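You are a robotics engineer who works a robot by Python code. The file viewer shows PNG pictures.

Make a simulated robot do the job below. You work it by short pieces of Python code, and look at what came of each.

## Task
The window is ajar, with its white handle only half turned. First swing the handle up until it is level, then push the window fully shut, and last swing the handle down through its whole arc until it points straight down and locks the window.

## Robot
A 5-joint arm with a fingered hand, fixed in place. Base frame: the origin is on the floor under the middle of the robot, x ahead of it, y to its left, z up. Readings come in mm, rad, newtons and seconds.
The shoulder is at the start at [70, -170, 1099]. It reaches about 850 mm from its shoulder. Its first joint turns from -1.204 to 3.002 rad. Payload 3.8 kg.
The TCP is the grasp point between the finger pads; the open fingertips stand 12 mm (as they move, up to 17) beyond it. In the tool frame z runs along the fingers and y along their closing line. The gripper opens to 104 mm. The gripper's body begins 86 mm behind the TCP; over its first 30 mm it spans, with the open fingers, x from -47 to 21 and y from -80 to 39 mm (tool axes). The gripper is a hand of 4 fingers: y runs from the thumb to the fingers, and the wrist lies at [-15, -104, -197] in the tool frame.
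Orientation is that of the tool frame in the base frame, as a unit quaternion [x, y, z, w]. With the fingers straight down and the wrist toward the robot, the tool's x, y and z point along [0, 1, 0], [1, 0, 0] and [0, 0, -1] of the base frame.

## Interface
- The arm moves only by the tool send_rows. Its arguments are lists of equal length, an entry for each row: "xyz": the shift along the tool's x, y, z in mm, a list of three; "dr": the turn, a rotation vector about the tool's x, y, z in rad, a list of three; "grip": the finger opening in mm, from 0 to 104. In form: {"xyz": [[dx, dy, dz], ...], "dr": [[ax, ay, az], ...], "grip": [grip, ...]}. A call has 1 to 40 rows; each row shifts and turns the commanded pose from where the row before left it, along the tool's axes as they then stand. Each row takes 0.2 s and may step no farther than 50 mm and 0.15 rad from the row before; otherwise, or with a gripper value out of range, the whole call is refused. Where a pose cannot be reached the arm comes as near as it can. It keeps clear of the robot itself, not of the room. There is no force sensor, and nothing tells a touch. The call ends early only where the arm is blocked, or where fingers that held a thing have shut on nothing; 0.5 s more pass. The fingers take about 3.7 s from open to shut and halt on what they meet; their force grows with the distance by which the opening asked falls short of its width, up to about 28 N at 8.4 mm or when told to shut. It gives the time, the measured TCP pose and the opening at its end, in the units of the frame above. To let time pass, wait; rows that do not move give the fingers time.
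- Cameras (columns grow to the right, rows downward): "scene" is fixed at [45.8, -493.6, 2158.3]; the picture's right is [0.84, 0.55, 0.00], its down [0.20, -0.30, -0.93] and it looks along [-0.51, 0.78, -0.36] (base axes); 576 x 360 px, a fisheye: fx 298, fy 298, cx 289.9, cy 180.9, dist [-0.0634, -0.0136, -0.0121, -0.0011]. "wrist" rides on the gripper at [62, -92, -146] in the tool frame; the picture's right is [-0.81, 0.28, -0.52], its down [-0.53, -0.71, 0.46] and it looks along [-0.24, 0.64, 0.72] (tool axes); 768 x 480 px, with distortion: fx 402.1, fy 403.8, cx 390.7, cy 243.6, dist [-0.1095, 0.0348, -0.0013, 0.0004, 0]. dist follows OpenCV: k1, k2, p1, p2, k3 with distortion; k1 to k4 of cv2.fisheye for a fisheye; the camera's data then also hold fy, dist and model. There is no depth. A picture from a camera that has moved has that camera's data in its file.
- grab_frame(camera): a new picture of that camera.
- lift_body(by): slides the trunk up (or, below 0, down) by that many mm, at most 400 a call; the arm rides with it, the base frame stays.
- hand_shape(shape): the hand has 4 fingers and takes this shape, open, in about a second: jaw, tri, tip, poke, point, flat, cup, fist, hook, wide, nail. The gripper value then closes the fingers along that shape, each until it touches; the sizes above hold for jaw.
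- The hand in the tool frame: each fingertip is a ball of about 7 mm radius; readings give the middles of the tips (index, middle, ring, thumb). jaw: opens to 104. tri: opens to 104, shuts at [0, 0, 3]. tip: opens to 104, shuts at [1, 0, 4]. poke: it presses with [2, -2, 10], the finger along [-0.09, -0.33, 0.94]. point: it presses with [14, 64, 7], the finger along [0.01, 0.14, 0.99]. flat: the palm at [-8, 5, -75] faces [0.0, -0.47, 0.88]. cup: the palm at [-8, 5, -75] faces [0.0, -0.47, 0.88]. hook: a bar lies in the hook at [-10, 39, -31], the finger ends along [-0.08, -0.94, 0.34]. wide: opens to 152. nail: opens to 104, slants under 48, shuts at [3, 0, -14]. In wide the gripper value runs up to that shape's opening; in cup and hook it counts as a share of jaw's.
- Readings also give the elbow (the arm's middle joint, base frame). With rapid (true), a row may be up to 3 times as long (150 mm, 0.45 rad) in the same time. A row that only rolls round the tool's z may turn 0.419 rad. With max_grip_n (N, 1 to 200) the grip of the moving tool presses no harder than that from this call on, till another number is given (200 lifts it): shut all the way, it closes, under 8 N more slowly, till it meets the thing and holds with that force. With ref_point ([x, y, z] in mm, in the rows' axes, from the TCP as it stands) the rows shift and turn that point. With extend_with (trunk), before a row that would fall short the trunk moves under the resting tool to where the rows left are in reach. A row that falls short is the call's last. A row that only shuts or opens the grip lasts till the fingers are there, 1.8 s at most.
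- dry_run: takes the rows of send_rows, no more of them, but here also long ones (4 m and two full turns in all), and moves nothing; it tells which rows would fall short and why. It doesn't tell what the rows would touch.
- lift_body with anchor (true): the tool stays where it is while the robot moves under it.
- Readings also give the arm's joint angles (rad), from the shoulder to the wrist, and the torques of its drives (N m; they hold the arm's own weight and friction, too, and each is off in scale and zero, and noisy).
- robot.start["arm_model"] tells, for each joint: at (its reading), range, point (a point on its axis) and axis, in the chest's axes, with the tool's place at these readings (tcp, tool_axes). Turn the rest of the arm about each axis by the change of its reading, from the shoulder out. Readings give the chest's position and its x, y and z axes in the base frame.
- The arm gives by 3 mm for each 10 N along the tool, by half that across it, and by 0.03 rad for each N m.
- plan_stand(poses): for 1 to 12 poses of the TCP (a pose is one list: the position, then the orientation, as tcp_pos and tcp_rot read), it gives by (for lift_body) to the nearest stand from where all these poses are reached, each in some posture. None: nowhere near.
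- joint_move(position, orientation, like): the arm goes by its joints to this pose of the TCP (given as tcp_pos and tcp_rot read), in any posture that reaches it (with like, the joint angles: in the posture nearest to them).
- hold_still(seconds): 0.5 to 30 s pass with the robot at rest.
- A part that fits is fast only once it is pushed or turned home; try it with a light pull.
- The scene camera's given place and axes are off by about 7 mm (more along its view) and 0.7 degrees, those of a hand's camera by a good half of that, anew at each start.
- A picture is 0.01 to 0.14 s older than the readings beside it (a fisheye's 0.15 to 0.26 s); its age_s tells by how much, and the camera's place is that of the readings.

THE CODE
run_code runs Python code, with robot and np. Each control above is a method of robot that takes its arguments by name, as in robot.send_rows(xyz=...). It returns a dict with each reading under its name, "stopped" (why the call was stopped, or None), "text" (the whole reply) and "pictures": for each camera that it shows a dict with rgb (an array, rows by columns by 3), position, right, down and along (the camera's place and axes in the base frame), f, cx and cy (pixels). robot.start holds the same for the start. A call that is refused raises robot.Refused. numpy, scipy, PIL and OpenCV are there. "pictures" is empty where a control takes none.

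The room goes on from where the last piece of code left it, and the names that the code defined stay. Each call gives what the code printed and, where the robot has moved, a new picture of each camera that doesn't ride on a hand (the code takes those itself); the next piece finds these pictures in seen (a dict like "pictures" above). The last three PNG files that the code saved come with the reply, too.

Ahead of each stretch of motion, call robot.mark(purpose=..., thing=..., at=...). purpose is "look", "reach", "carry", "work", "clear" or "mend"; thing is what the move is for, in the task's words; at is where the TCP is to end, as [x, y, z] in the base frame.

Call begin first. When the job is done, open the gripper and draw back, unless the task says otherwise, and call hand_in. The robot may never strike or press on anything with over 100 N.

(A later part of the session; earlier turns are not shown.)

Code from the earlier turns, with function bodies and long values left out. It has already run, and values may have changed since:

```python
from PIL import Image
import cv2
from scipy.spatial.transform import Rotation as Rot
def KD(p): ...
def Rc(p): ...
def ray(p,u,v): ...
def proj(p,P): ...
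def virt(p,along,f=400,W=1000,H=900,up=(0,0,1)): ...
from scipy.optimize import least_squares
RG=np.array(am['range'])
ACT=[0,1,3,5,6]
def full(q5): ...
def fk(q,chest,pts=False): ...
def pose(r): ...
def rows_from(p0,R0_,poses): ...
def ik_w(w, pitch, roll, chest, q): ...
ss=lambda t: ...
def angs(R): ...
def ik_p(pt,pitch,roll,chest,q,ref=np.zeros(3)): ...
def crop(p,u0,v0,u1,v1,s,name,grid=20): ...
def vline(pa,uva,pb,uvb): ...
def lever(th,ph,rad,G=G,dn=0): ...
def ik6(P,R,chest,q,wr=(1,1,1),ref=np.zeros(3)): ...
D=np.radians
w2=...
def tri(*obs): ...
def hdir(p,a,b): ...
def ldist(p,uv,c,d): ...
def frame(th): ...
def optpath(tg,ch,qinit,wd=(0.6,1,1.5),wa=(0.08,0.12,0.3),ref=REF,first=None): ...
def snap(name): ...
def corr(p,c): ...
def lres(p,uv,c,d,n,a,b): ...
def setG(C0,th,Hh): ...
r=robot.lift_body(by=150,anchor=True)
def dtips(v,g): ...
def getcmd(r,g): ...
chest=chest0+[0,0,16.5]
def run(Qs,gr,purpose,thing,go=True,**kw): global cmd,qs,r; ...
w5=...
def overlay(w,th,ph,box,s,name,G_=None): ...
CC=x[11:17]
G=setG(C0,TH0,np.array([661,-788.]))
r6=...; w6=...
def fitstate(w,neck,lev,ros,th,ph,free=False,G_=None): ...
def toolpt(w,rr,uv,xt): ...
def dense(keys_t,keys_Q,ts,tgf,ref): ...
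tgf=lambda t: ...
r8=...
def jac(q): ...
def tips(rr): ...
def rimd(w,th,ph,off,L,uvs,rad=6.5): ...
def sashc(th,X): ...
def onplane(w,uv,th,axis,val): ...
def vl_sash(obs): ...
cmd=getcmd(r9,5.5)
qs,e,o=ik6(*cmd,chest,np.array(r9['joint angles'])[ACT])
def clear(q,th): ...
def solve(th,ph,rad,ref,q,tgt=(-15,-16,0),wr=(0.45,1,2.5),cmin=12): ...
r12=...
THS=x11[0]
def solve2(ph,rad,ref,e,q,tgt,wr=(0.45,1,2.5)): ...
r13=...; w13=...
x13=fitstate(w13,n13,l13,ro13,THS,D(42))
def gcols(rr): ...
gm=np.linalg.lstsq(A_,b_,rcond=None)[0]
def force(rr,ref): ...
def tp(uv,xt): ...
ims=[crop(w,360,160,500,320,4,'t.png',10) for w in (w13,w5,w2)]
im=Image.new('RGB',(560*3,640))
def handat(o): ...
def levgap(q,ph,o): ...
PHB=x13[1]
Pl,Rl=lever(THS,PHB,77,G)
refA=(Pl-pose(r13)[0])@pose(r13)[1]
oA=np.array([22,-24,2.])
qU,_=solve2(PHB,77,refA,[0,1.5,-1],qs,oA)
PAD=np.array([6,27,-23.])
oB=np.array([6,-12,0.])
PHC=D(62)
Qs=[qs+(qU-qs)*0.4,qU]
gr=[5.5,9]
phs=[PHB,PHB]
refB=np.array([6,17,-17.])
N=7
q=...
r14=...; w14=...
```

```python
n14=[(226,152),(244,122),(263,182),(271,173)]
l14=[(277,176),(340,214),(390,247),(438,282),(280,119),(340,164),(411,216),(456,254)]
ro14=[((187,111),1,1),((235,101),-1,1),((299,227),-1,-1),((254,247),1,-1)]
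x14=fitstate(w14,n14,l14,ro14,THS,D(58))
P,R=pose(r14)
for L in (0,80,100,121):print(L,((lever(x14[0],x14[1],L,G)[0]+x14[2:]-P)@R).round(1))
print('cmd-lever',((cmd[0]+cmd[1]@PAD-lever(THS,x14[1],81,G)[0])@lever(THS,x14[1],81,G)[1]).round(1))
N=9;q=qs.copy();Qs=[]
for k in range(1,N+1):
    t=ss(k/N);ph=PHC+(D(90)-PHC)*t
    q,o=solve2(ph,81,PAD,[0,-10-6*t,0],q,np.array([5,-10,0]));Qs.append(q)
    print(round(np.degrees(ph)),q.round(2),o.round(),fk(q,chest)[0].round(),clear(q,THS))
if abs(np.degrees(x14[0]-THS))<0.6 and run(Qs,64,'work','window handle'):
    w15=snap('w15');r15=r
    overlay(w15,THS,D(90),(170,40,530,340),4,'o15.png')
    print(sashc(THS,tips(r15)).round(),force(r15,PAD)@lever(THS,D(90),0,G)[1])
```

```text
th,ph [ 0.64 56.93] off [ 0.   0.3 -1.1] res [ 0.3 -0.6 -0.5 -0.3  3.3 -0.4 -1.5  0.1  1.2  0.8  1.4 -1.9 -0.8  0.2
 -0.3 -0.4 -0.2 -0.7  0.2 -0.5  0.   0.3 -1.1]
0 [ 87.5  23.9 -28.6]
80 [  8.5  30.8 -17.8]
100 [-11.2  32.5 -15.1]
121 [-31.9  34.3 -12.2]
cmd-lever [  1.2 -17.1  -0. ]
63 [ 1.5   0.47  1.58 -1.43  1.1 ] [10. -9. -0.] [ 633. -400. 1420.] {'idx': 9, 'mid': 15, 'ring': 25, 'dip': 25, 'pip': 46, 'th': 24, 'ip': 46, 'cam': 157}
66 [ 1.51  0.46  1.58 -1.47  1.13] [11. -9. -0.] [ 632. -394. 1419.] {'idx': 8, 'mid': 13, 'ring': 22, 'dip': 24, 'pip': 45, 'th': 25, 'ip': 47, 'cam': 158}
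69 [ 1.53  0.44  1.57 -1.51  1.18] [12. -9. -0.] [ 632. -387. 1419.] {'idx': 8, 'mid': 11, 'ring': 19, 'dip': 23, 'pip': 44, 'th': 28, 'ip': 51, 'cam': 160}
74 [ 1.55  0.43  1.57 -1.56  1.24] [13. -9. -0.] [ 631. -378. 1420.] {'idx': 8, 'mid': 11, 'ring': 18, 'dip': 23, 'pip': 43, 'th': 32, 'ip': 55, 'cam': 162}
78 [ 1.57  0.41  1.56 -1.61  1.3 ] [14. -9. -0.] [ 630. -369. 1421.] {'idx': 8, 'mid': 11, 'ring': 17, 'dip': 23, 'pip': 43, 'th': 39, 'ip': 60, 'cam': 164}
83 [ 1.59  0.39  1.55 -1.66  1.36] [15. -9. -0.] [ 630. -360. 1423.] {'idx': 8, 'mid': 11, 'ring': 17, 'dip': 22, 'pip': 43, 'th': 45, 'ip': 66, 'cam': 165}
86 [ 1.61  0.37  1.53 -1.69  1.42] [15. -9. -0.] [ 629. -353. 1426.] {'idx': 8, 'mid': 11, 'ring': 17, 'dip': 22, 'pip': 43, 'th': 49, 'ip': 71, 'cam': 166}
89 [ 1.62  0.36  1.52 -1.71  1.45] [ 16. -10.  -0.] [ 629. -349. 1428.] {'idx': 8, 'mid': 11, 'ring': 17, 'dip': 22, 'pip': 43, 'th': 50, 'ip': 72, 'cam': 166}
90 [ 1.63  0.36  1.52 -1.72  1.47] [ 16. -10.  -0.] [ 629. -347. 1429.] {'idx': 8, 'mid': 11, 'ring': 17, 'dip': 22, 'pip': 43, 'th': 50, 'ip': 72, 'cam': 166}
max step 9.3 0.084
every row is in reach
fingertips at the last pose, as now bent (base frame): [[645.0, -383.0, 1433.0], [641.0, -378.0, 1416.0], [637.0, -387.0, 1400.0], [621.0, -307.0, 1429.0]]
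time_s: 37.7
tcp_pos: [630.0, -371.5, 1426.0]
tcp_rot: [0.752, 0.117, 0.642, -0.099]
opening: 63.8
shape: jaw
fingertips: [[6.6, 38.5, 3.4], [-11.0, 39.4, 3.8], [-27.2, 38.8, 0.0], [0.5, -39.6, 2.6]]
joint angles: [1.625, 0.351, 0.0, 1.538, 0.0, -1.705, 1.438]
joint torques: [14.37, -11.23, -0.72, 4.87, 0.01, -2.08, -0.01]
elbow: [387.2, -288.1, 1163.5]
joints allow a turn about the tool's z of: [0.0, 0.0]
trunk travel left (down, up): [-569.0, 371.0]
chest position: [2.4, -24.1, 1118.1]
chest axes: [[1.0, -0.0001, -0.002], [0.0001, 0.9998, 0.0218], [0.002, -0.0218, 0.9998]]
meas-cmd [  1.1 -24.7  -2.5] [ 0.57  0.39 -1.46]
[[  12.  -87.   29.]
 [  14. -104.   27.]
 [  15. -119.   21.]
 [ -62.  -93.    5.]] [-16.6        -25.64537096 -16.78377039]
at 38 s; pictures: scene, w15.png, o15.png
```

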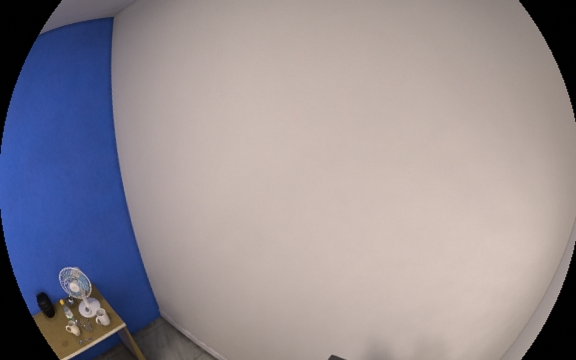

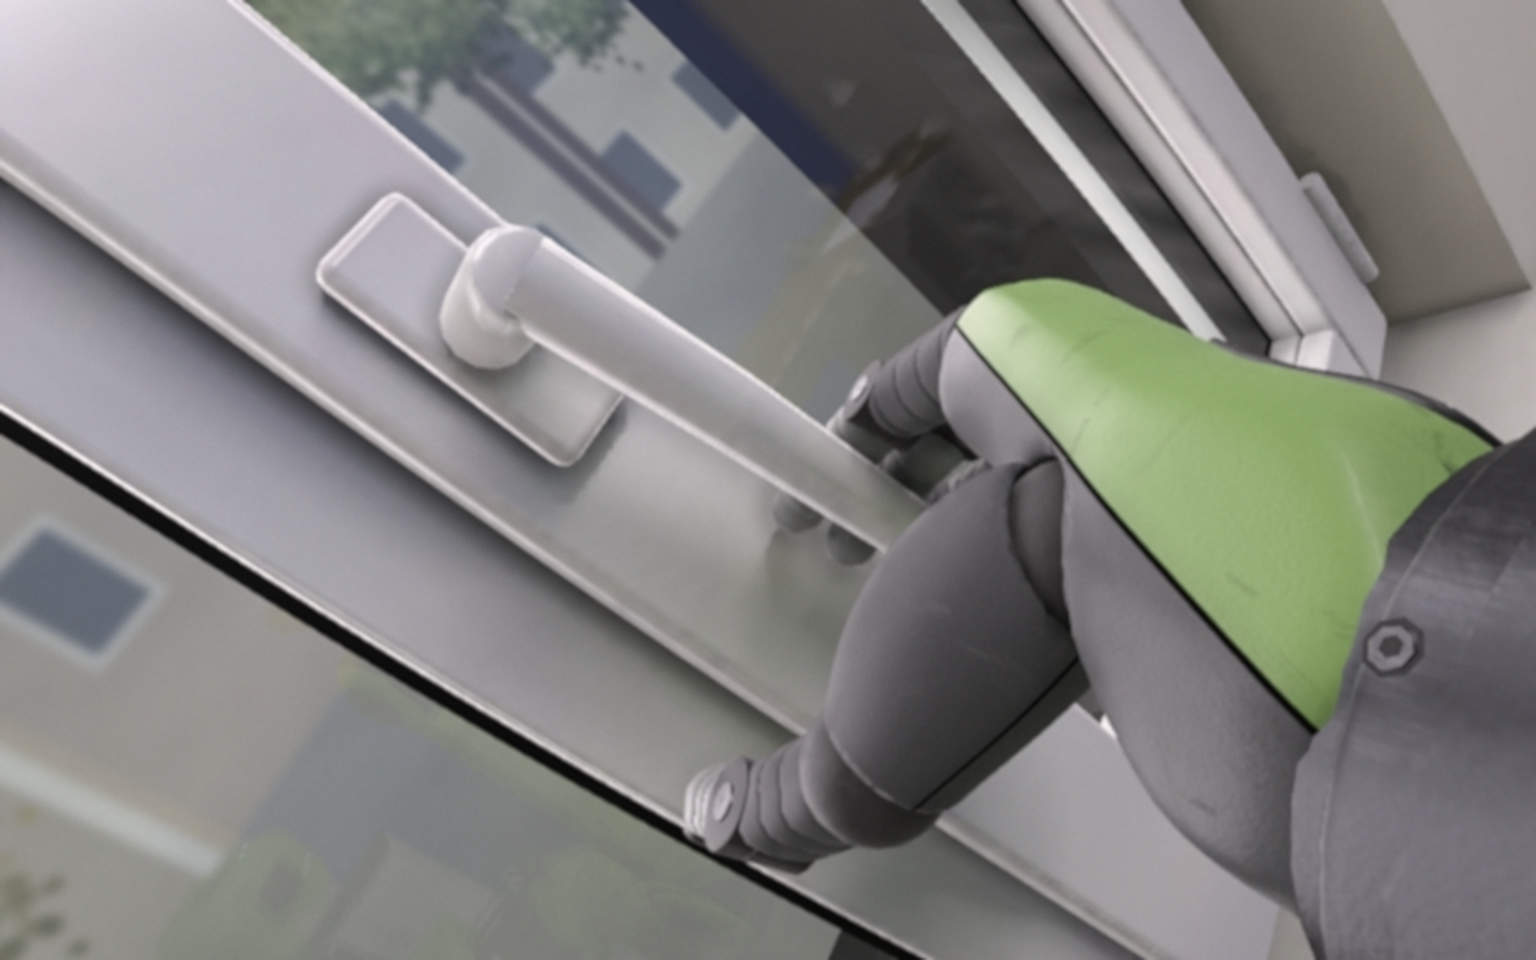

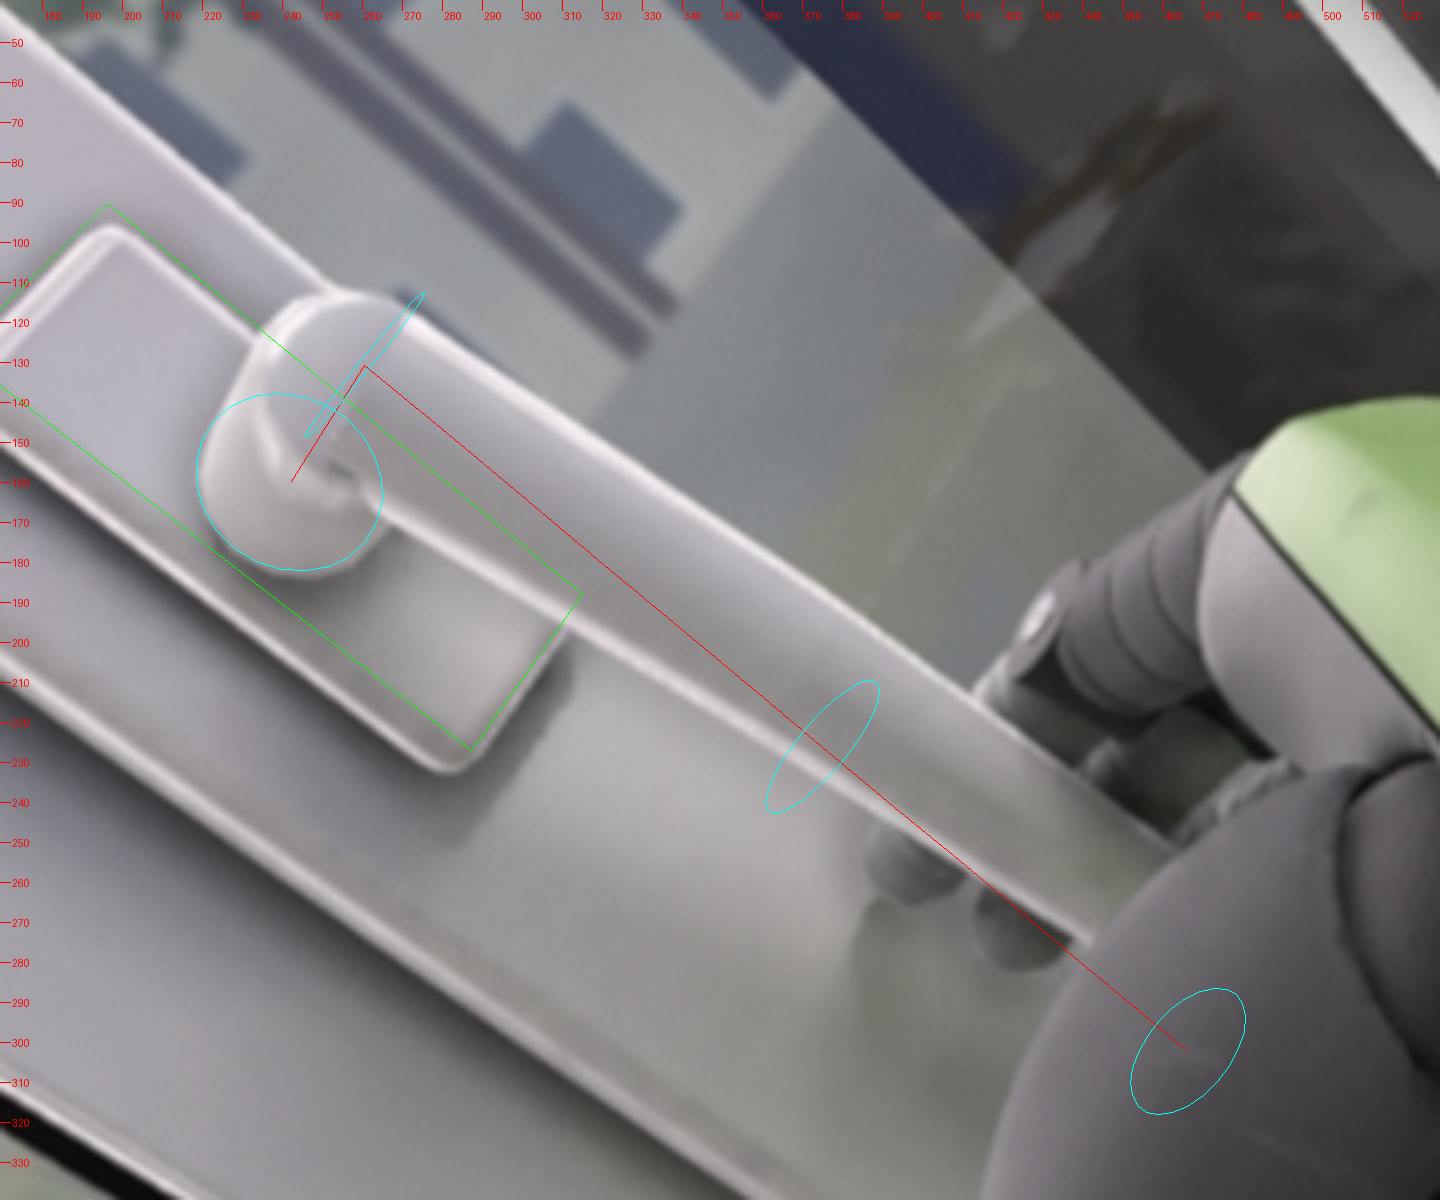

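```python
crop(w15,150,80,470,300,4,'c15.png',10)
n15=[(223,145),(233,124),(263,176),(267,171)]
l15=[(268,171),(311,196),(380,239),(441,277),(273,116),(340,162),(410,212),(461,250)]
ro15=[((160,135),1,1),((197,95),-1,1),((284,233),1,-1)]
x15=fitstate(w15,n15,l15,ro15,THS,D(84))
P,R=pose(r15)
for L in (0,80,100,121):print(L,((lever(x15[0],x15[1],L,G)[0]+x15[2:]-P)@R).round(1))
for rr in (r8,r12,r13,r14,r15):
    q=np.array(rr['joint angles'])[ACT];print((np.array(rr['joint torques'])[ACT]-gcols(rr)@gm).round(2),rr['chest position'],rr['chest axes'][2])
print(jac(q).round(3));print(qs-q, fk(q,chest)[0]-cmd[0])
Rch=np.array(r15['chest axes']).T;print(Rch@fk(q,np.zeros(3))[0]+r15['chest position'])
c3=getcmd(r15,64);print(c3[0]-cmd[0],np.degrees(Rot.from_matrix(cmd[1].T@c3[1]).as_rotvec()))
```

```text
th,ph [ 0.91 82.74] off [ 0.   1.1 -0.9] res [ 0.5  0.2  0.2  0.   2.   0.4 -0.2 -0.7  1.5  1.6  0.5 -1.4 -0.7 -1.3
 -0.4  0.   1.2 -1.1  0.   1.1 -0.9]
0 [ 87.7  17.8 -32.3]
80 [  8.8  27.3 -22.7]
100 [-10.9  29.7 -20.3]
121 [-31.6  32.3 -17.8]
[15.93  4.93  2.83  0.33 -0.18] [3.8, -0.8, 1115.6] [0.0029, -0.0004, 1.0]
[-7.89 -7.82 -4.11 -2.68 -0.7 ] [-5.8, -2.0, 1116.0] [-0.0053, -0.0024, 1.0]
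[-13.53  -4.5   -5.61  -5.72   0.04] [-2.6, -1.9, 1116.2] [-0.0027, -0.001, 1.0]
[-7.72 -9.9   0.45 -4.22 -0.25] [-0.1, -9.1, 1117.5] [-0.0011, -0.0089, 1.0]
[ -2.85 -10.89   2.59  -3.9   -0.06] [2.4, -24.1, 1118.1] [0.002, -0.0218, 0.9998]
[[-0.316  0.     0.557]
 [-0.17  -0.574 -0.009]
 [-0.254  0.088  0.245]
 [ 0.013 -0.009  0.22 ]
 [ 0.    -0.012  0.037]]
[ 0.00448765  0.0088223  -0.01785752 -0.01518681  0.03007996] [-1.32075568  6.86049111  4.22602996]
[ 630.33460758 -371.03417134 1425.69903381]
[ 0.65794643  0.37690764 -0.17627959] [-0.03436497  0.01005404 -0.00639139]
at 38 s; pictures: scene, c15.png
```

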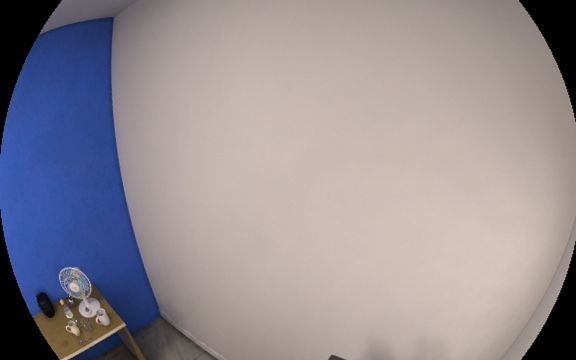

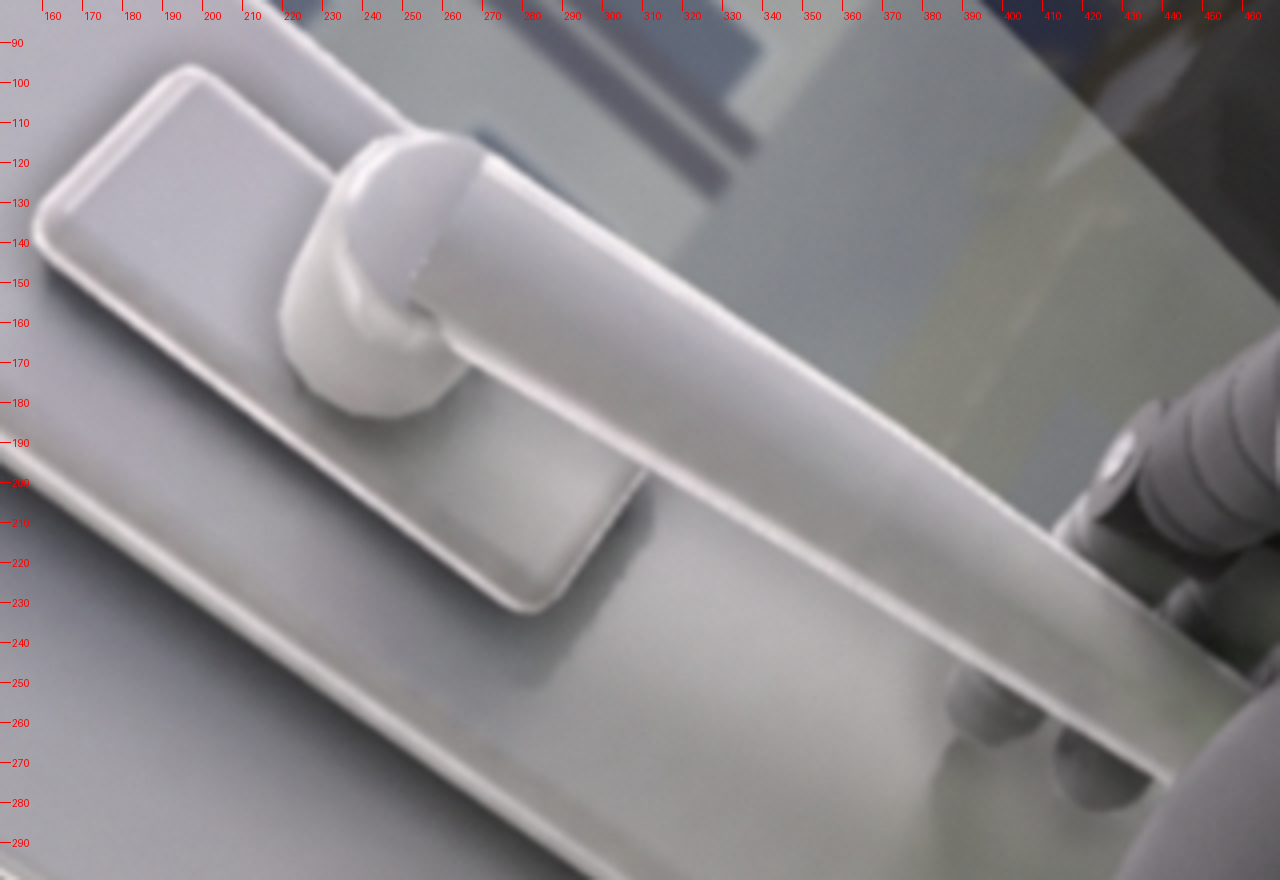

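```python
for nm,uv in ((6,(380,340)),(14,(378,345)),(43,(367,380)),(64,(361,401))):print(nm,tp(uv,8))
def chains(o):
    h=handat(o);ty=h['idx'][0][1]
    base=[np.array(a,float) for a in ((9,31,-70),h['pip'][0],h['dip'][0],h['idx'][0])]
    return dict(idx=base,mid=[b+[-17,1,0] for b in base],ring=[b+[-33,1,-4] for b in base],th=[np.array(a,float) for a in ((2,-ty-26,-52),(0,-ty-11,-19),(0,-ty,3))])
def contacts(P,R,ph,o):
    Pl,Rl=lever(THS,ph,0,G);out={}
    for k,ch in chains(o).items():
        X=np.vstack([np.linspace(a,b,40) for a,b in zip(ch,ch[1:])]);Y=(P+X@R.T-Pl)@Rl;d=np.hypot(Y[:,1],Y[:,2]);i=d.argmin()
        out[k]=(round(float(d[i]),1),round(-Y[i,0]),round(X[i,2]))
    return out
PHD=x15[1]
print('w14',contacts(*pose(r14),x14[1],64));print('w15',contacts(*pose(r15),PHD,64))
def ringpt(o):
    c=chains(o)['ring'];return c[1]*0.45+c[2]*0.55
def solve3(ph,rad,ey,psi,o,q,ab=(5,-6),dn=0):
    P,R=lever(THS,ph,rad,G);P=P+R@np.array([0,ey,dn]);R2=lever(THS,ph+psi,0,G)[1];ref=ringpt(o)
    def f(q):
        p,rr=fk(q,chest)
        return np.r_[(p+rr@ref-P)*10,(np.degrees(Rot.from_matrix(R2.T@rr).as_rotvec())-np.r_[ab,0])*(0.7,1,3)]
    s=least_squares(f,q,bounds=(RG[ACT,0]+.03,RG[ACT,1]-.03));rr=fk(s.x,chest)[1]
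    return s.x,np.degrees(Rot.from_matrix(R2.T@rr).as_rotvec())
Pl,Rl=lever(THS,PHD,0,G);print('ring cmd now',(cmd[0]+cmd[1]@ringpt(64)-Pl)@Rl,'meas',(pose(r15)[0]+pose(r15)[1]@ringpt(64)-Pl)@Rl)
for o in (22,30):
    hand=handat(o)
    for psi in (20,30,40,55):
        q,oo=solve3(PHD,109,15,D(psi),o,qs);print(o,psi,q.round(2),oo.round(),contacts(*fk(q,chest),PHD,o),clear(q,THS))
```

```text
6 [  8. -23. -20.]
14 [  8. -25. -20.]
43 [  8. -40. -21.]
64 [  8. -48. -22.]
w14 {'idx': (11.3, 83, -20), 'mid': (10.6, 100, -18), 'ring': (8.5, 116, -14), 'th': (74.3, 86, 3)}
w15 {'idx': (14.4, 84, -24), 'mid': (13.3, 101, -21), 'ring': (10.9, 117, -20), 'th': (72.8, 85, 3)}
ring cmd now [-111.14710851  -12.04045906   -4.75386418] meas [-116.03853726   12.94316166   -3.13015497]
22 20 [ 1.69  0.41  1.36 -1.65  1.67] [12. -6.  0.] {'idx': (23.8, 77, -16), 'mid': (19.1, 94, -17), 'ring': (12.3, 108, -19), 'th': (29.7, 67, -12)} {'idx': 5, 'mid': 7, 'ring': 13, 'dip': 20, 'pip': 40, 'th': 14, 'ip': 36, 'cam': 147}
22 30 [ 1.75  0.4   1.27 -1.7   1.81] [11. -6.  0.] {'idx': (28.6, 78, -14), 'mid': (21.5, 94, -17), 'ring': (12.6, 108, -20), 'th': (22.0, 59, -16)} {'idx': 5, 'mid': 7, 'ring': 12, 'dip': 20, 'pip': 42, 'th': 13, 'ip': 35, 'cam': 145}
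22 40 [ 1.82  0.4   1.17 -1.73  1.94] [ 9. -6.  0.] {'idx': (33.4, 80, -13), 'mid': (23.9, 95, -17), 'ring': (13.0, 107, -20), 'th': (13.2, 53, -20)} {'idx': 4, 'mid': 6, 'ring': 12, 'dip': 20, 'pip': 43, 'th': 12, 'ip': 33, 'cam': 142}
22 55 [ 1.93  0.4   0.97 -1.77  2.14] [ 6. -6.  0.] {'idx': (40.2, 86, -14), 'mid': (27.4, 98, -18), 'ring': (13.7, 107, -22), 'th': (2.0, 46, -24)} {'idx': 7, 'mid': 5, 'ring': 11, 'dip': 23, 'pip': 46, 'th': 9, 'ip': 30, 'cam': 136}
30 20 [ 1.69  0.41  1.37 -1.66  1.68] [12. -6.  0.] {'idx': (24.2, 77, -17), 'mid': (19.4, 94, -18), 'ring': (12.8, 109, -20), 'th': (36.4, 65, -9)} {'idx': 5, 'mid': 7, 'ring': 13, 'dip': 20, 'pip': 40, 'th': 16, 'ip': 38, 'cam': 148}
30 30 [ 1.75  0.4   1.28 -1.7   1.81] [11. -6.  0.] {'idx': (29.1, 79, -15), 'mid': (21.9, 94, -18), 'ring': (13.1, 108, -21), 'th': (28.3, 56, -13)} {'idx': 5, 'mid': 7, 'ring': 12, 'dip': 20, 'pip': 42, 'th': 15, 'ip': 36, 'cam': 146}
30 40 [ 1.82  0.4   1.17 -1.74  1.94] [ 9. -6.  0.] {'idx': (34.0, 81, -15), 'mid': (24.3, 96, -18), 'ring': (13.4, 108, -21), 'th': (18.9, 48, -17)} {'idx': 4, 'mid': 6, 'ring': 12, 'dip': 20, 'pip': 43, 'th': 13, 'ip': 35, 'cam': 143}
30 55 [ 1.94  0.39  0.97 -1.77  2.14] [ 6. -6.  0.] {'idx': (40.5, 87, -16), 'mid': (27.6, 99, -19), 'ring': (14.0, 108, -22), 'th': (2.4, 39, -23)} {'idx': 7, 'mid': 5, 'ring': 11, 'dip': 23, 'pip': 46, 'th': 10, 'ip': 31, 'cam': 137}
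at 38 s; pictures: none, as the robot has not moved
```

```python
Pl,Rl=lever(THS,PHD,0,G);e0=(cmd[0]+cmd[1]@ringpt(64)-Pl)@Rl
psi0=D(90)-PHD;PSI=D(33)
Qs=[];gr=[];q=qs.copy();N=8
for k in range(1,N+1):
    t=k/N;u=ss(min(1,k/5));o=64-42*t;v=t**1.4
    q,oo=solve3(PHD,-e0[0]+(109+e0[0])*u,e0[1]+(11-e0[1])*u,psi0+(PSI-psi0)*v,o,q,ab=(10-5*t,-9+3*t),dn=e0[2]);Qs.append(q);gr.append(o)
    hand=handat(o);print(round(o),q.round(2),oo.round(),fk(q,chest)[0].round(),contacts(*fk(q,chest),PHD,o),clear(q,THS)['idx'])
N=6
for k in range(1,N+1):
    t=np.sin(k/N*np.pi/2);ph=PHD+(D(90)-PHD)*t
    q,oo=solve3(ph,109,11-10*t,PSI+D(10)*t,22,q,dn=e0[2]);Qs.append(q);gr.append(22)
    print(22,q.round(2),oo.round(),fk(q,chest)[0].round(),contacts(*fk(q,chest),ph,22),clear(q,THS)['idx'])
if run(Qs,gr,'work','window handle'):
    w16=snap('w16');r16=r
    overlay(w16,THS,D(90),(130,120,530,420),4,'o16.png')
    print(sashc(THS,tips(r16)).round(),force(r16,PAD)@lever(THS,D(90),0,G)[1])
```

```text
59 [ 1.62  0.37  1.52 -1.7   1.5 ] [15. -8. -0.] [ 629. -351. 1431.] {'idx': (5.6, 78, -30), 'mid': (7.5, 95, -28), 'ring': (10.7, 111, -26), 'th': (89.8, 76, 3)} 9
54 [ 1.64  0.38  1.49 -1.7   1.54] [14. -8. -0.] [ 630. -360. 1434.] {'idx': (1.1, 78, -27), 'mid': (1.6, 95, -25), 'ring': (5.5, 111, -25), 'th': (78.9, 73, 3)} 9
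48 [ 1.66  0.38  1.46 -1.69  1.58] [14. -7. -0.] [ 631. -369. 1437.] {'idx': (8.8, 78, -22), 'mid': (5.4, 95, -22), 'ring': (0.6, 110, -22), 'th': (66.6, 70, 3)} 9
43 [ 1.68  0.39  1.42 -1.69  1.62] [13. -7.  0.] [ 632. -378. 1441.] {'idx': (15.6, 78, -19), 'mid': (11.3, 94, -19), 'ring': (5.7, 110, -19), 'th': (55.3, 66, 1)} 9
38 [ 1.7   0.4   1.38 -1.7   1.67] [12. -7.  0.] [ 633. -385. 1443.] {'idx': (19.3, 78, -17), 'mid': (14.1, 94, -17), 'ring': (7.5, 109, -18), 'th': (45.7, 63, -3)} 9
32 [ 1.72  0.4   1.35 -1.71  1.73] [12. -7.  0.] [ 634. -390. 1445.] {'idx': (20.8, 78, -15), 'mid': (14.8, 94, -17), 'ring': (7.2, 108, -18), 'th': (38.2, 61, -5)} 9
27 [ 1.74  0.4   1.31 -1.72  1.79] [11. -6.  0.] [ 635. -395. 1446.] {'idx': (22.5, 78, -14), 'mid': (15.5, 94, -15), 'ring': (6.9, 108, -18), 'th': (30.4, 60, -8)} 9
22 [ 1.76  0.4   1.27 -1.73  1.85] [10. -6.  0.] [ 636. -400. 1447.] {'idx': (24.2, 79, -13), 'mid': (16.3, 94, -15), 'ring': (6.8, 107, -18), 'th': (22.5, 59, -12)} 9
22 [ 1.78  0.39  1.25 -1.76  1.92] [10. -6.  0.] [ 636. -396. 1447.] {'idx': (23.2, 79, -13), 'mid': (14.8, 94, -16), 'ring': (4.7, 107, -19), 'th': (22.9, 57, -12)} 9
22 [ 1.8   0.38  1.22 -1.79  1.98] [ 9. -6.  0.] [ 637. -394. 1447.] {'idx': (22.4, 80, -14), 'mid': (13.3, 95, -17), 'ring': (2.7, 107, -21), 'th': (23.1, 56, -12)} 9
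22 [ 1.82  0.38  1.19 -1.81  2.03] [ 9. -6.  0.] [ 637. -391. 1448.] {'idx': (21.6, 81, -15), 'mid': (12.0, 95, -18), 'ring': (1.1, 108, -22), 'th': (23.3, 55, -13)} 9
22 [ 1.84  0.37  1.17 -1.82  2.07] [ 8. -6.  0.] [ 637. -389. 1448.] {'idx': (21.0, 82, -15), 'mid': (11.0, 96, -18), 'ring': (0.3, 108, -22), 'th': (23.4, 54, -13)} 9
22 [ 1.85  0.37  1.16 -1.83  2.1 ] [ 8. -6.  0.] [ 637. -388. 1448.] {'idx': (20.6, 82, -15), 'mid': (10.4, 96, -19), 'ring': (1.1, 108, -23), 'th': (23.5, 53, -14)} 8
22 [ 1.85  0.36  1.15 -1.83  2.11] [ 8. -6.  0.] [ 637. -388. 1448.] {'idx': (20.5, 82, -16), 'mid': (10.2, 96, -19), 'ring': (1.4, 108, -23), 'th': (23.5, 53, -14)} 8
max step 10.4 0.078
every row is in reach
fingertips at the last pose, as now bent (base frame): [[648.0, -419.0, 1426.0], [646.0, -408.0, 1413.0], [640.0, -398.0, 1402.0], [635.0, -358.0, 1475.0]]
time_s: 40.9
tcp_pos: [639.3, -404.9, 1445.5]
tcp_rot: [0.679, -0.179, 0.639, -0.316]
opening: 25.3
shape: jaw
fingertips: [[6.0, 18.0, 3.7], [-11.0, 17.7, 3.8], [-26.4, 24.0, 1.1], [-0.6, -23.3, 2.7]]
joint angles: [1.836, 0.368, 0.0, 1.176, 0.0, -1.815, 2.072]
joint torques: [15.91, -10.19, -0.73, 4.12, -0.01, -1.75, 0.48]
elbow: [367.5, -294.0, 1229.3]
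joints allow a turn about the tool's z of: [0.0, 0.0]
trunk travel left (down, up): [-569.0, 371.0]
chest position: [0.9, -11.0, 1116.7]
chest axes: [[1.0, -0.0001, -0.0011], [0.0001, 0.9999, 0.0108], [0.0011, -0.0108, 0.9999]]
meas-cmd [  1.9 -17.1  -2.4] [ 0.55 -0.1  -1.9 ]
[[  27.  -80.   30.]
 [  16.  -93.   28.]
 [  11. -109.   25.]
 [  -8.  -58.   22.]] [ -9.7        -19.47367336 -13.30811954]
at 41 s; pictures: scene, w16.png, o16.png
```

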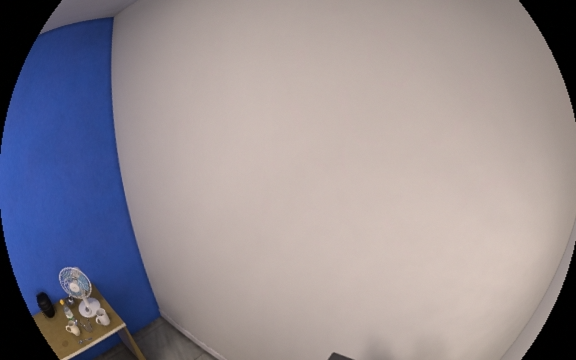

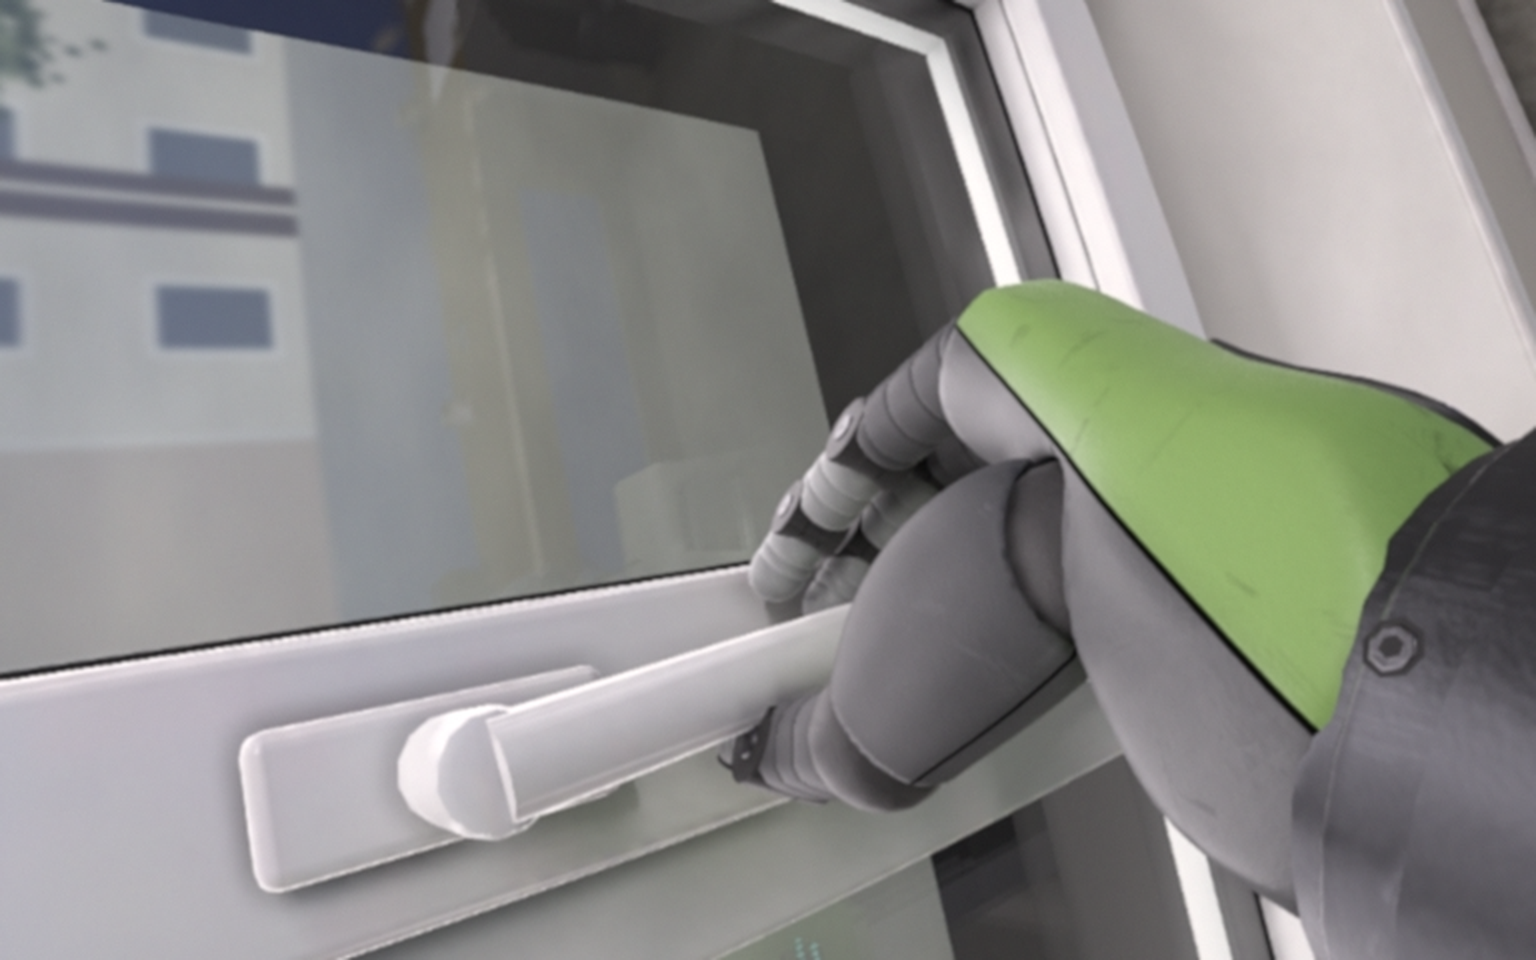

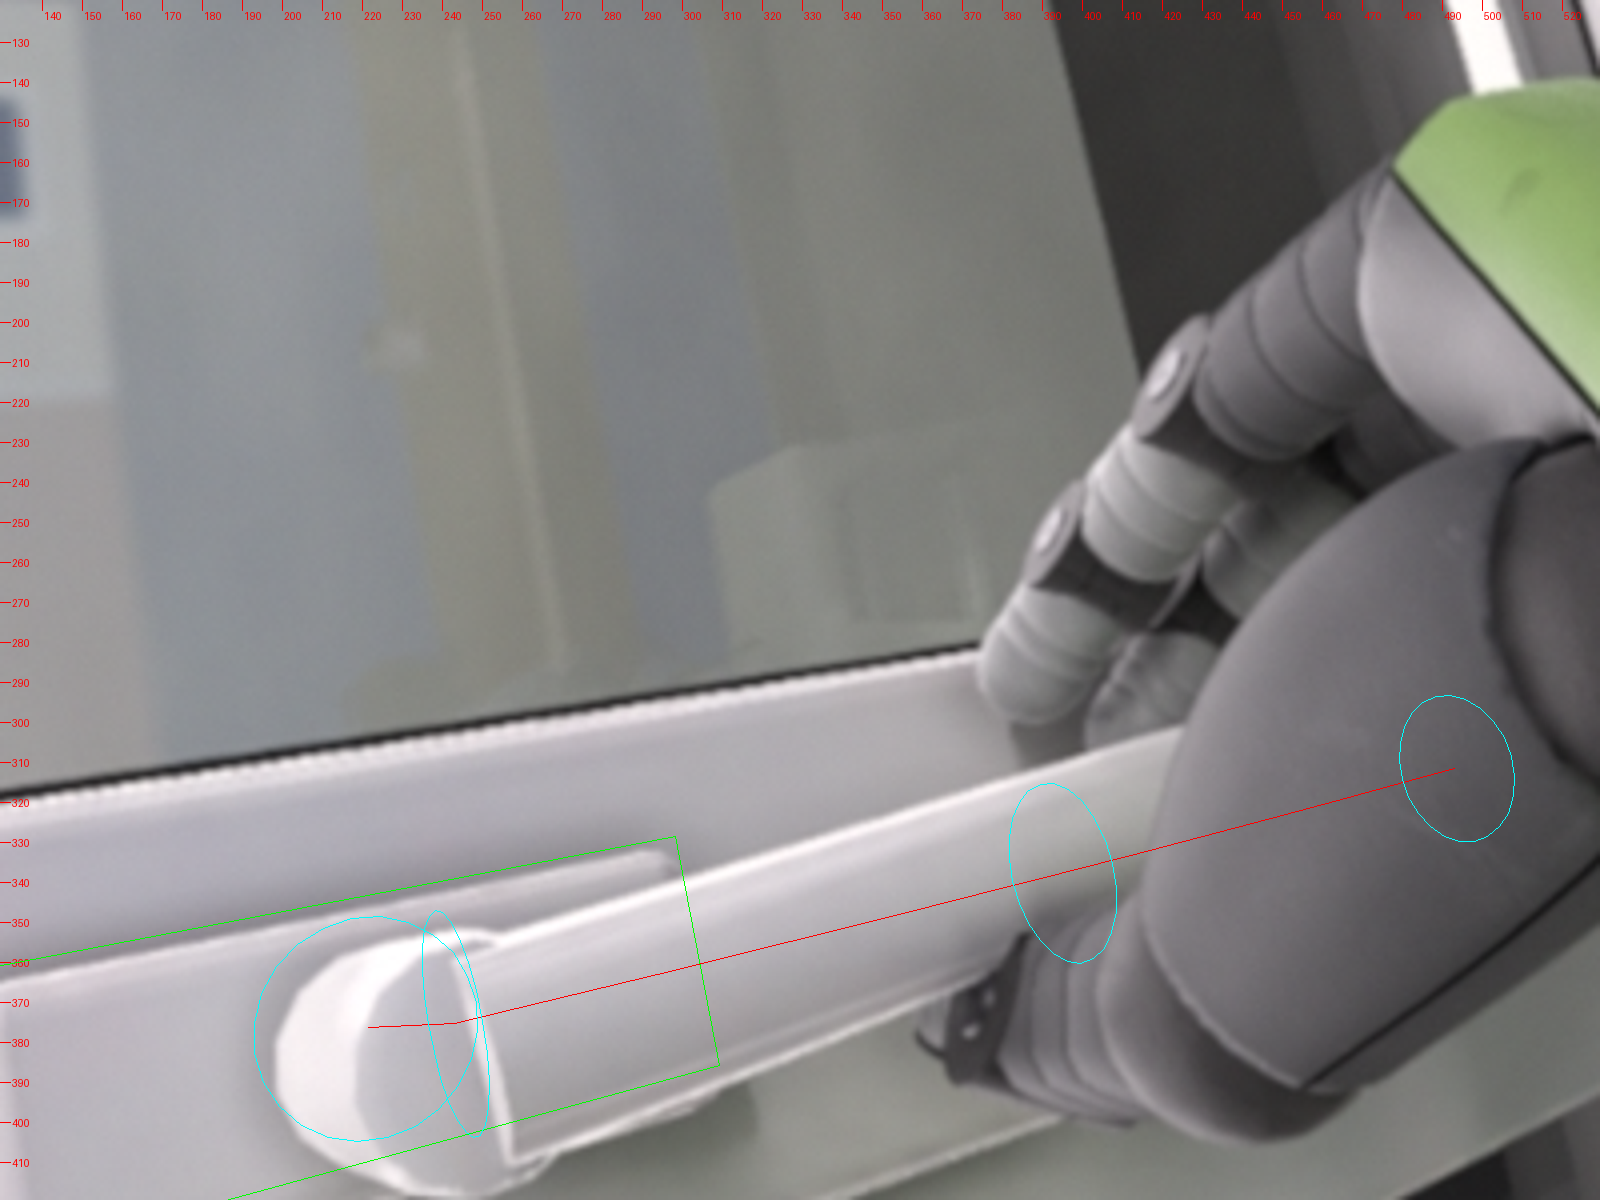

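```python
crop(w16,110,280,440,460,5,'c16.png',10)
def rect(w,depth,name,lat=(-70,70),up=(-140,60),s=5):
    p=corr(w,CC);c,_=lever(THS,0,0,G);n,sv=frame(THS)
    L,U=np.meshgrid(np.arange(lat[0],lat[1],1/s),np.arange(up[1],up[0],-1/s))
    X=c+depth*n-L[...,None]*sv+U[...,None]*np.array([0,0,1.])
    uv=proj(p,X.reshape(-1,3)).reshape(*L.shape,2).astype(np.float32)
    im=cv2.remap(w['rgb'],uv[...,0],uv[...,1],cv2.INTER_CUBIC).copy()
    for l in (-10,0,10):im[::4,int((l-lat[0])*s)]=(255,0,0)
    if name:Image.fromarray(im).save(name)
    return im
Image.fromarray(np.hstack([rect(w15,0,None),rect(w16,0,None)])).save('rc.png')
n16=[(225,354),(240,351.5),(232,417),(246,419)]
l16=[(256,353.5),(300,338.5),(380,312),(425,301),(262,409.5),(310,392.5),(366,369)]
ro16=[((122,367),-1,1),((297,332),-1,-1),((131,447),1,1)]
x16=fitstate(w16,n16,l16,ro16,THS,D(86));fitstate(w16,n16,l16,ro16,THS,D(86),True)
print(contacts(*pose(r16),x16[1],22))
print((np.array(r16['joint torques'])[ACT]-gcols(r16)@gm).round(2))
```

```text
th,ph [ 1.31 85.42] off [-0.5  2.8 -0.9] res [ 0.4 -0.7  0.4 -0.8 -0.6  0.5  1.9 -0.5  1.1  1.9  0.9 -0.9  1.8  2.7
  1.1 -0.8 -1.4 -0.5  2.8 -0.9]
th,ph [ 0.7  85.18] off [-5.   2.5 -1. ] res [ 0.3 -0.4  0.3 -1.2 -0.2  0.7  1.9 -0.7  0.6  1.5  0.7 -0.7  1.5  3.
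  0.8 -0.6 -1.7 -0.2  0.1 -0.1]
{'idx': (30.8, 86, -13), 'mid': (20.1, 99, -16), 'ring': (8.1, 111, -21), 'th': (11.6, 54, -17)}
[-0.99 -8.25  1.05 -3.5   0.6 ]
at 41 s; pictures: c16.png, rc.png
```

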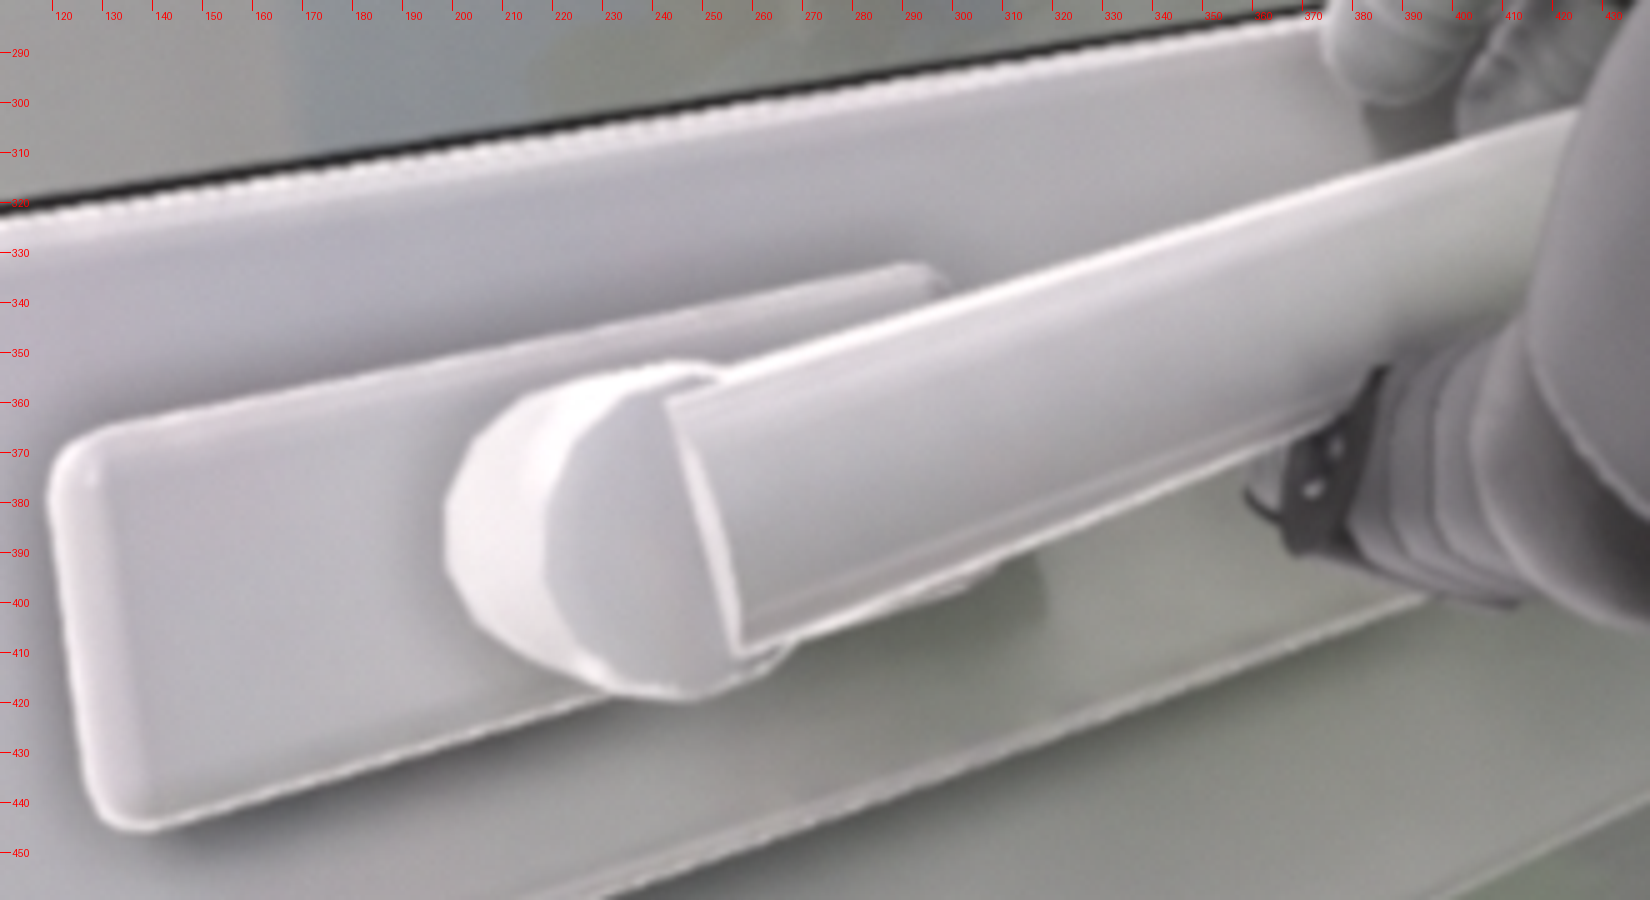

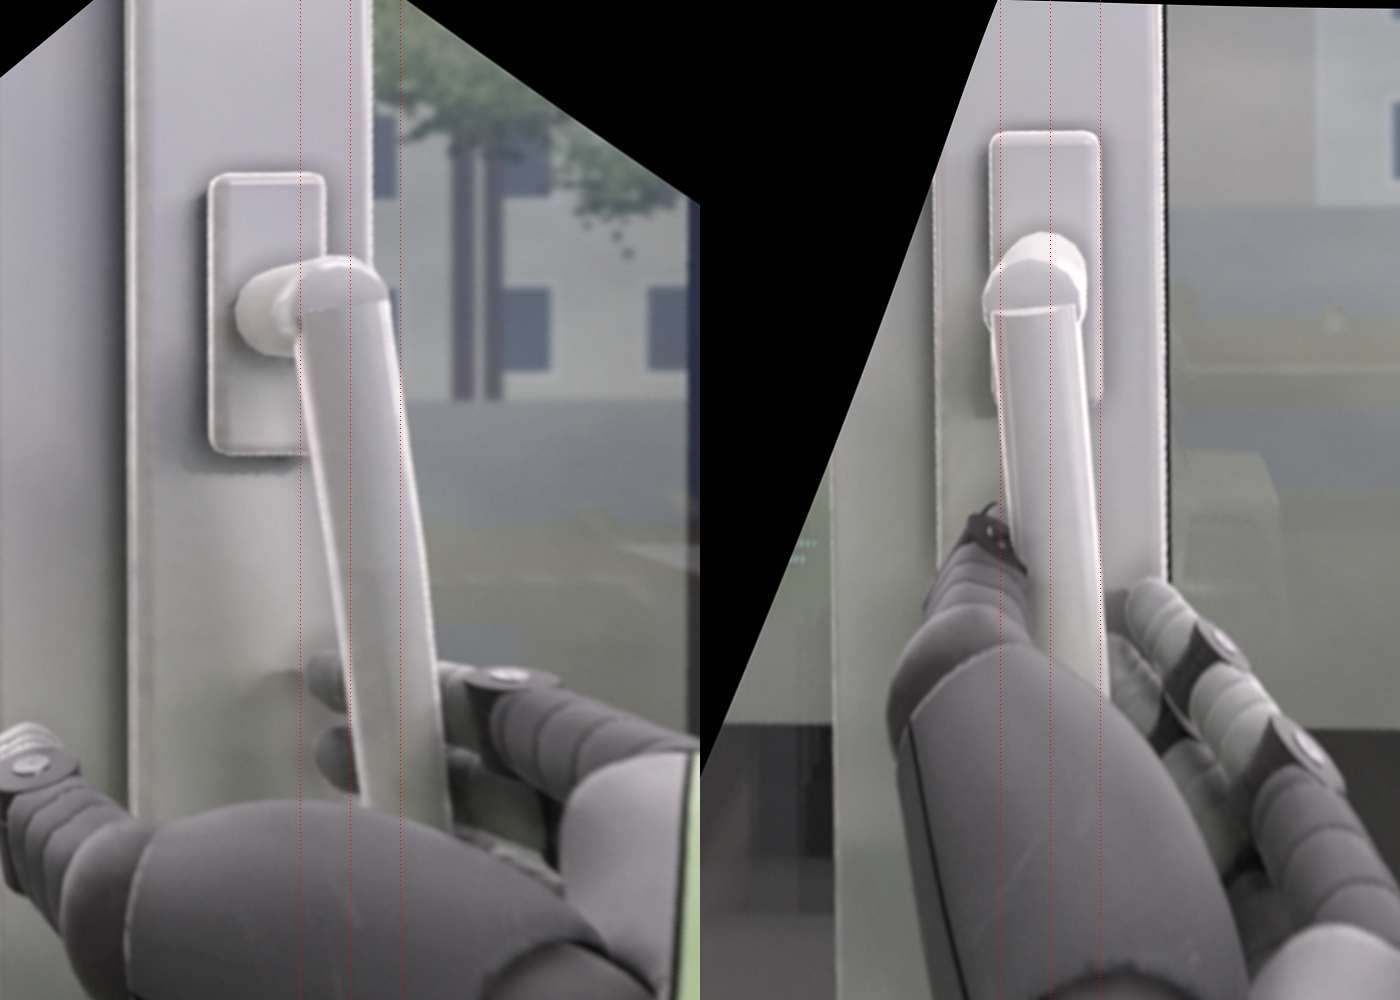

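```python
Qs=[];q=qs.copy();N=4
for k in range(1,N+1):
    t=ss(k/N);ph=D(90+6*t)
    q,oo=solve3(ph,109,1,PSI+D(10+3*t),22,q,dn=e0[2]+1*t);Qs.append(q)
    print(q.round(2),oo.round(),fk(q,chest)[0].round(),clear(q,THS))
if run(Qs,22,'work','window handle'):
    w17=snap('w17');r17=r
    Image.fromarray(np.hstack([rect(w16,0,None),rect(w17,0,None)])).save('rc.png')
    print(sashc(THS,tips(r17)).round(),force(r17,PAD)@lever(THS,D(90),0,G)[1])
```

```text
[ 1.86  0.36  1.14 -1.84  2.13] [ 7. -6.  0.] [ 638. -387. 1448.] {'idx': 8, 'mid': 10, 'ring': 16, 'dip': 24, 'pip': 44, 'th': 15, 'ip': 36, 'cam': 143}
[ 1.87  0.36  1.11 -1.85  2.18] [ 7. -6.  0.] [ 638. -385. 1448.] {'idx': 8, 'mid': 10, 'ring': 16, 'dip': 23, 'pip': 44, 'th': 14, 'ip': 35, 'cam': 142}
[ 1.89  0.35  1.08 -1.86  2.22] [ 6. -6.  0.] [ 639. -384. 1448.] {'idx': 7, 'mid': 9, 'ring': 15, 'dip': 23, 'pip': 43, 'th': 13, 'ip': 34, 'cam': 140}
[ 1.9   0.35  1.06 -1.87  2.25] [ 5. -6.  0.] [ 639. -383. 1448.] {'idx': 7, 'mid': 9, 'ring': 15, 'dip': 23, 'pip': 43, 'th': 12, 'ip': 33, 'cam': 139}
max step 1.8 0.055
every row is in reach
fingertips at the last pose, as now bent (base frame): [[646.0, -398.0, 1438.0], [644.0, -385.0, 1427.0], [640.0, -375.0, 1414.0], [640.0, -368.0, 1465.0]]
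time_s: 42.5
tcp_pos: [640.4, -399.7, 1444.3]
tcp_rot: [0.662, -0.232, 0.623, -0.347]
opening: 25.3
shape: jaw
fingertips: [[6.0, 18.0, 3.7], [-11.0, 17.7, 3.8], [-25.9, 22.3, -0.6], [-3.9, -22.8, 2.8]]
joint angles: [1.874, 0.358, 0.0, 1.107, 0.0, -1.845, 2.189]
joint torques: [18.01, -12.45, -0.17, 4.59, -0.05, -0.77, 1.14]
elbow: [363.0, -290.4, 1240.3]
joints allow a turn about the tool's z of: [0.0, 0.0]
trunk travel left (down, up): [-569.0, 371.0]
chest position: [0.2, -7.8, 1117.5]
chest axes: [[1.0, -0.0003, -0.0008], [0.0003, 1.0, 0.0081], [0.0008, -0.0081, 1.0]]
meas-cmd [  1.  -16.6  -4.1] [ 0.62 -0.12 -3.53]
[[  21.  -84.   30.]
 [   8.  -95.   29.]
 [   1. -108.   23.]
 [ -13.  -60.   24.]] [ -4.6        -20.32080236 -10.69041588]
at 42 s; pictures: scene, w17.png, rc.png
```

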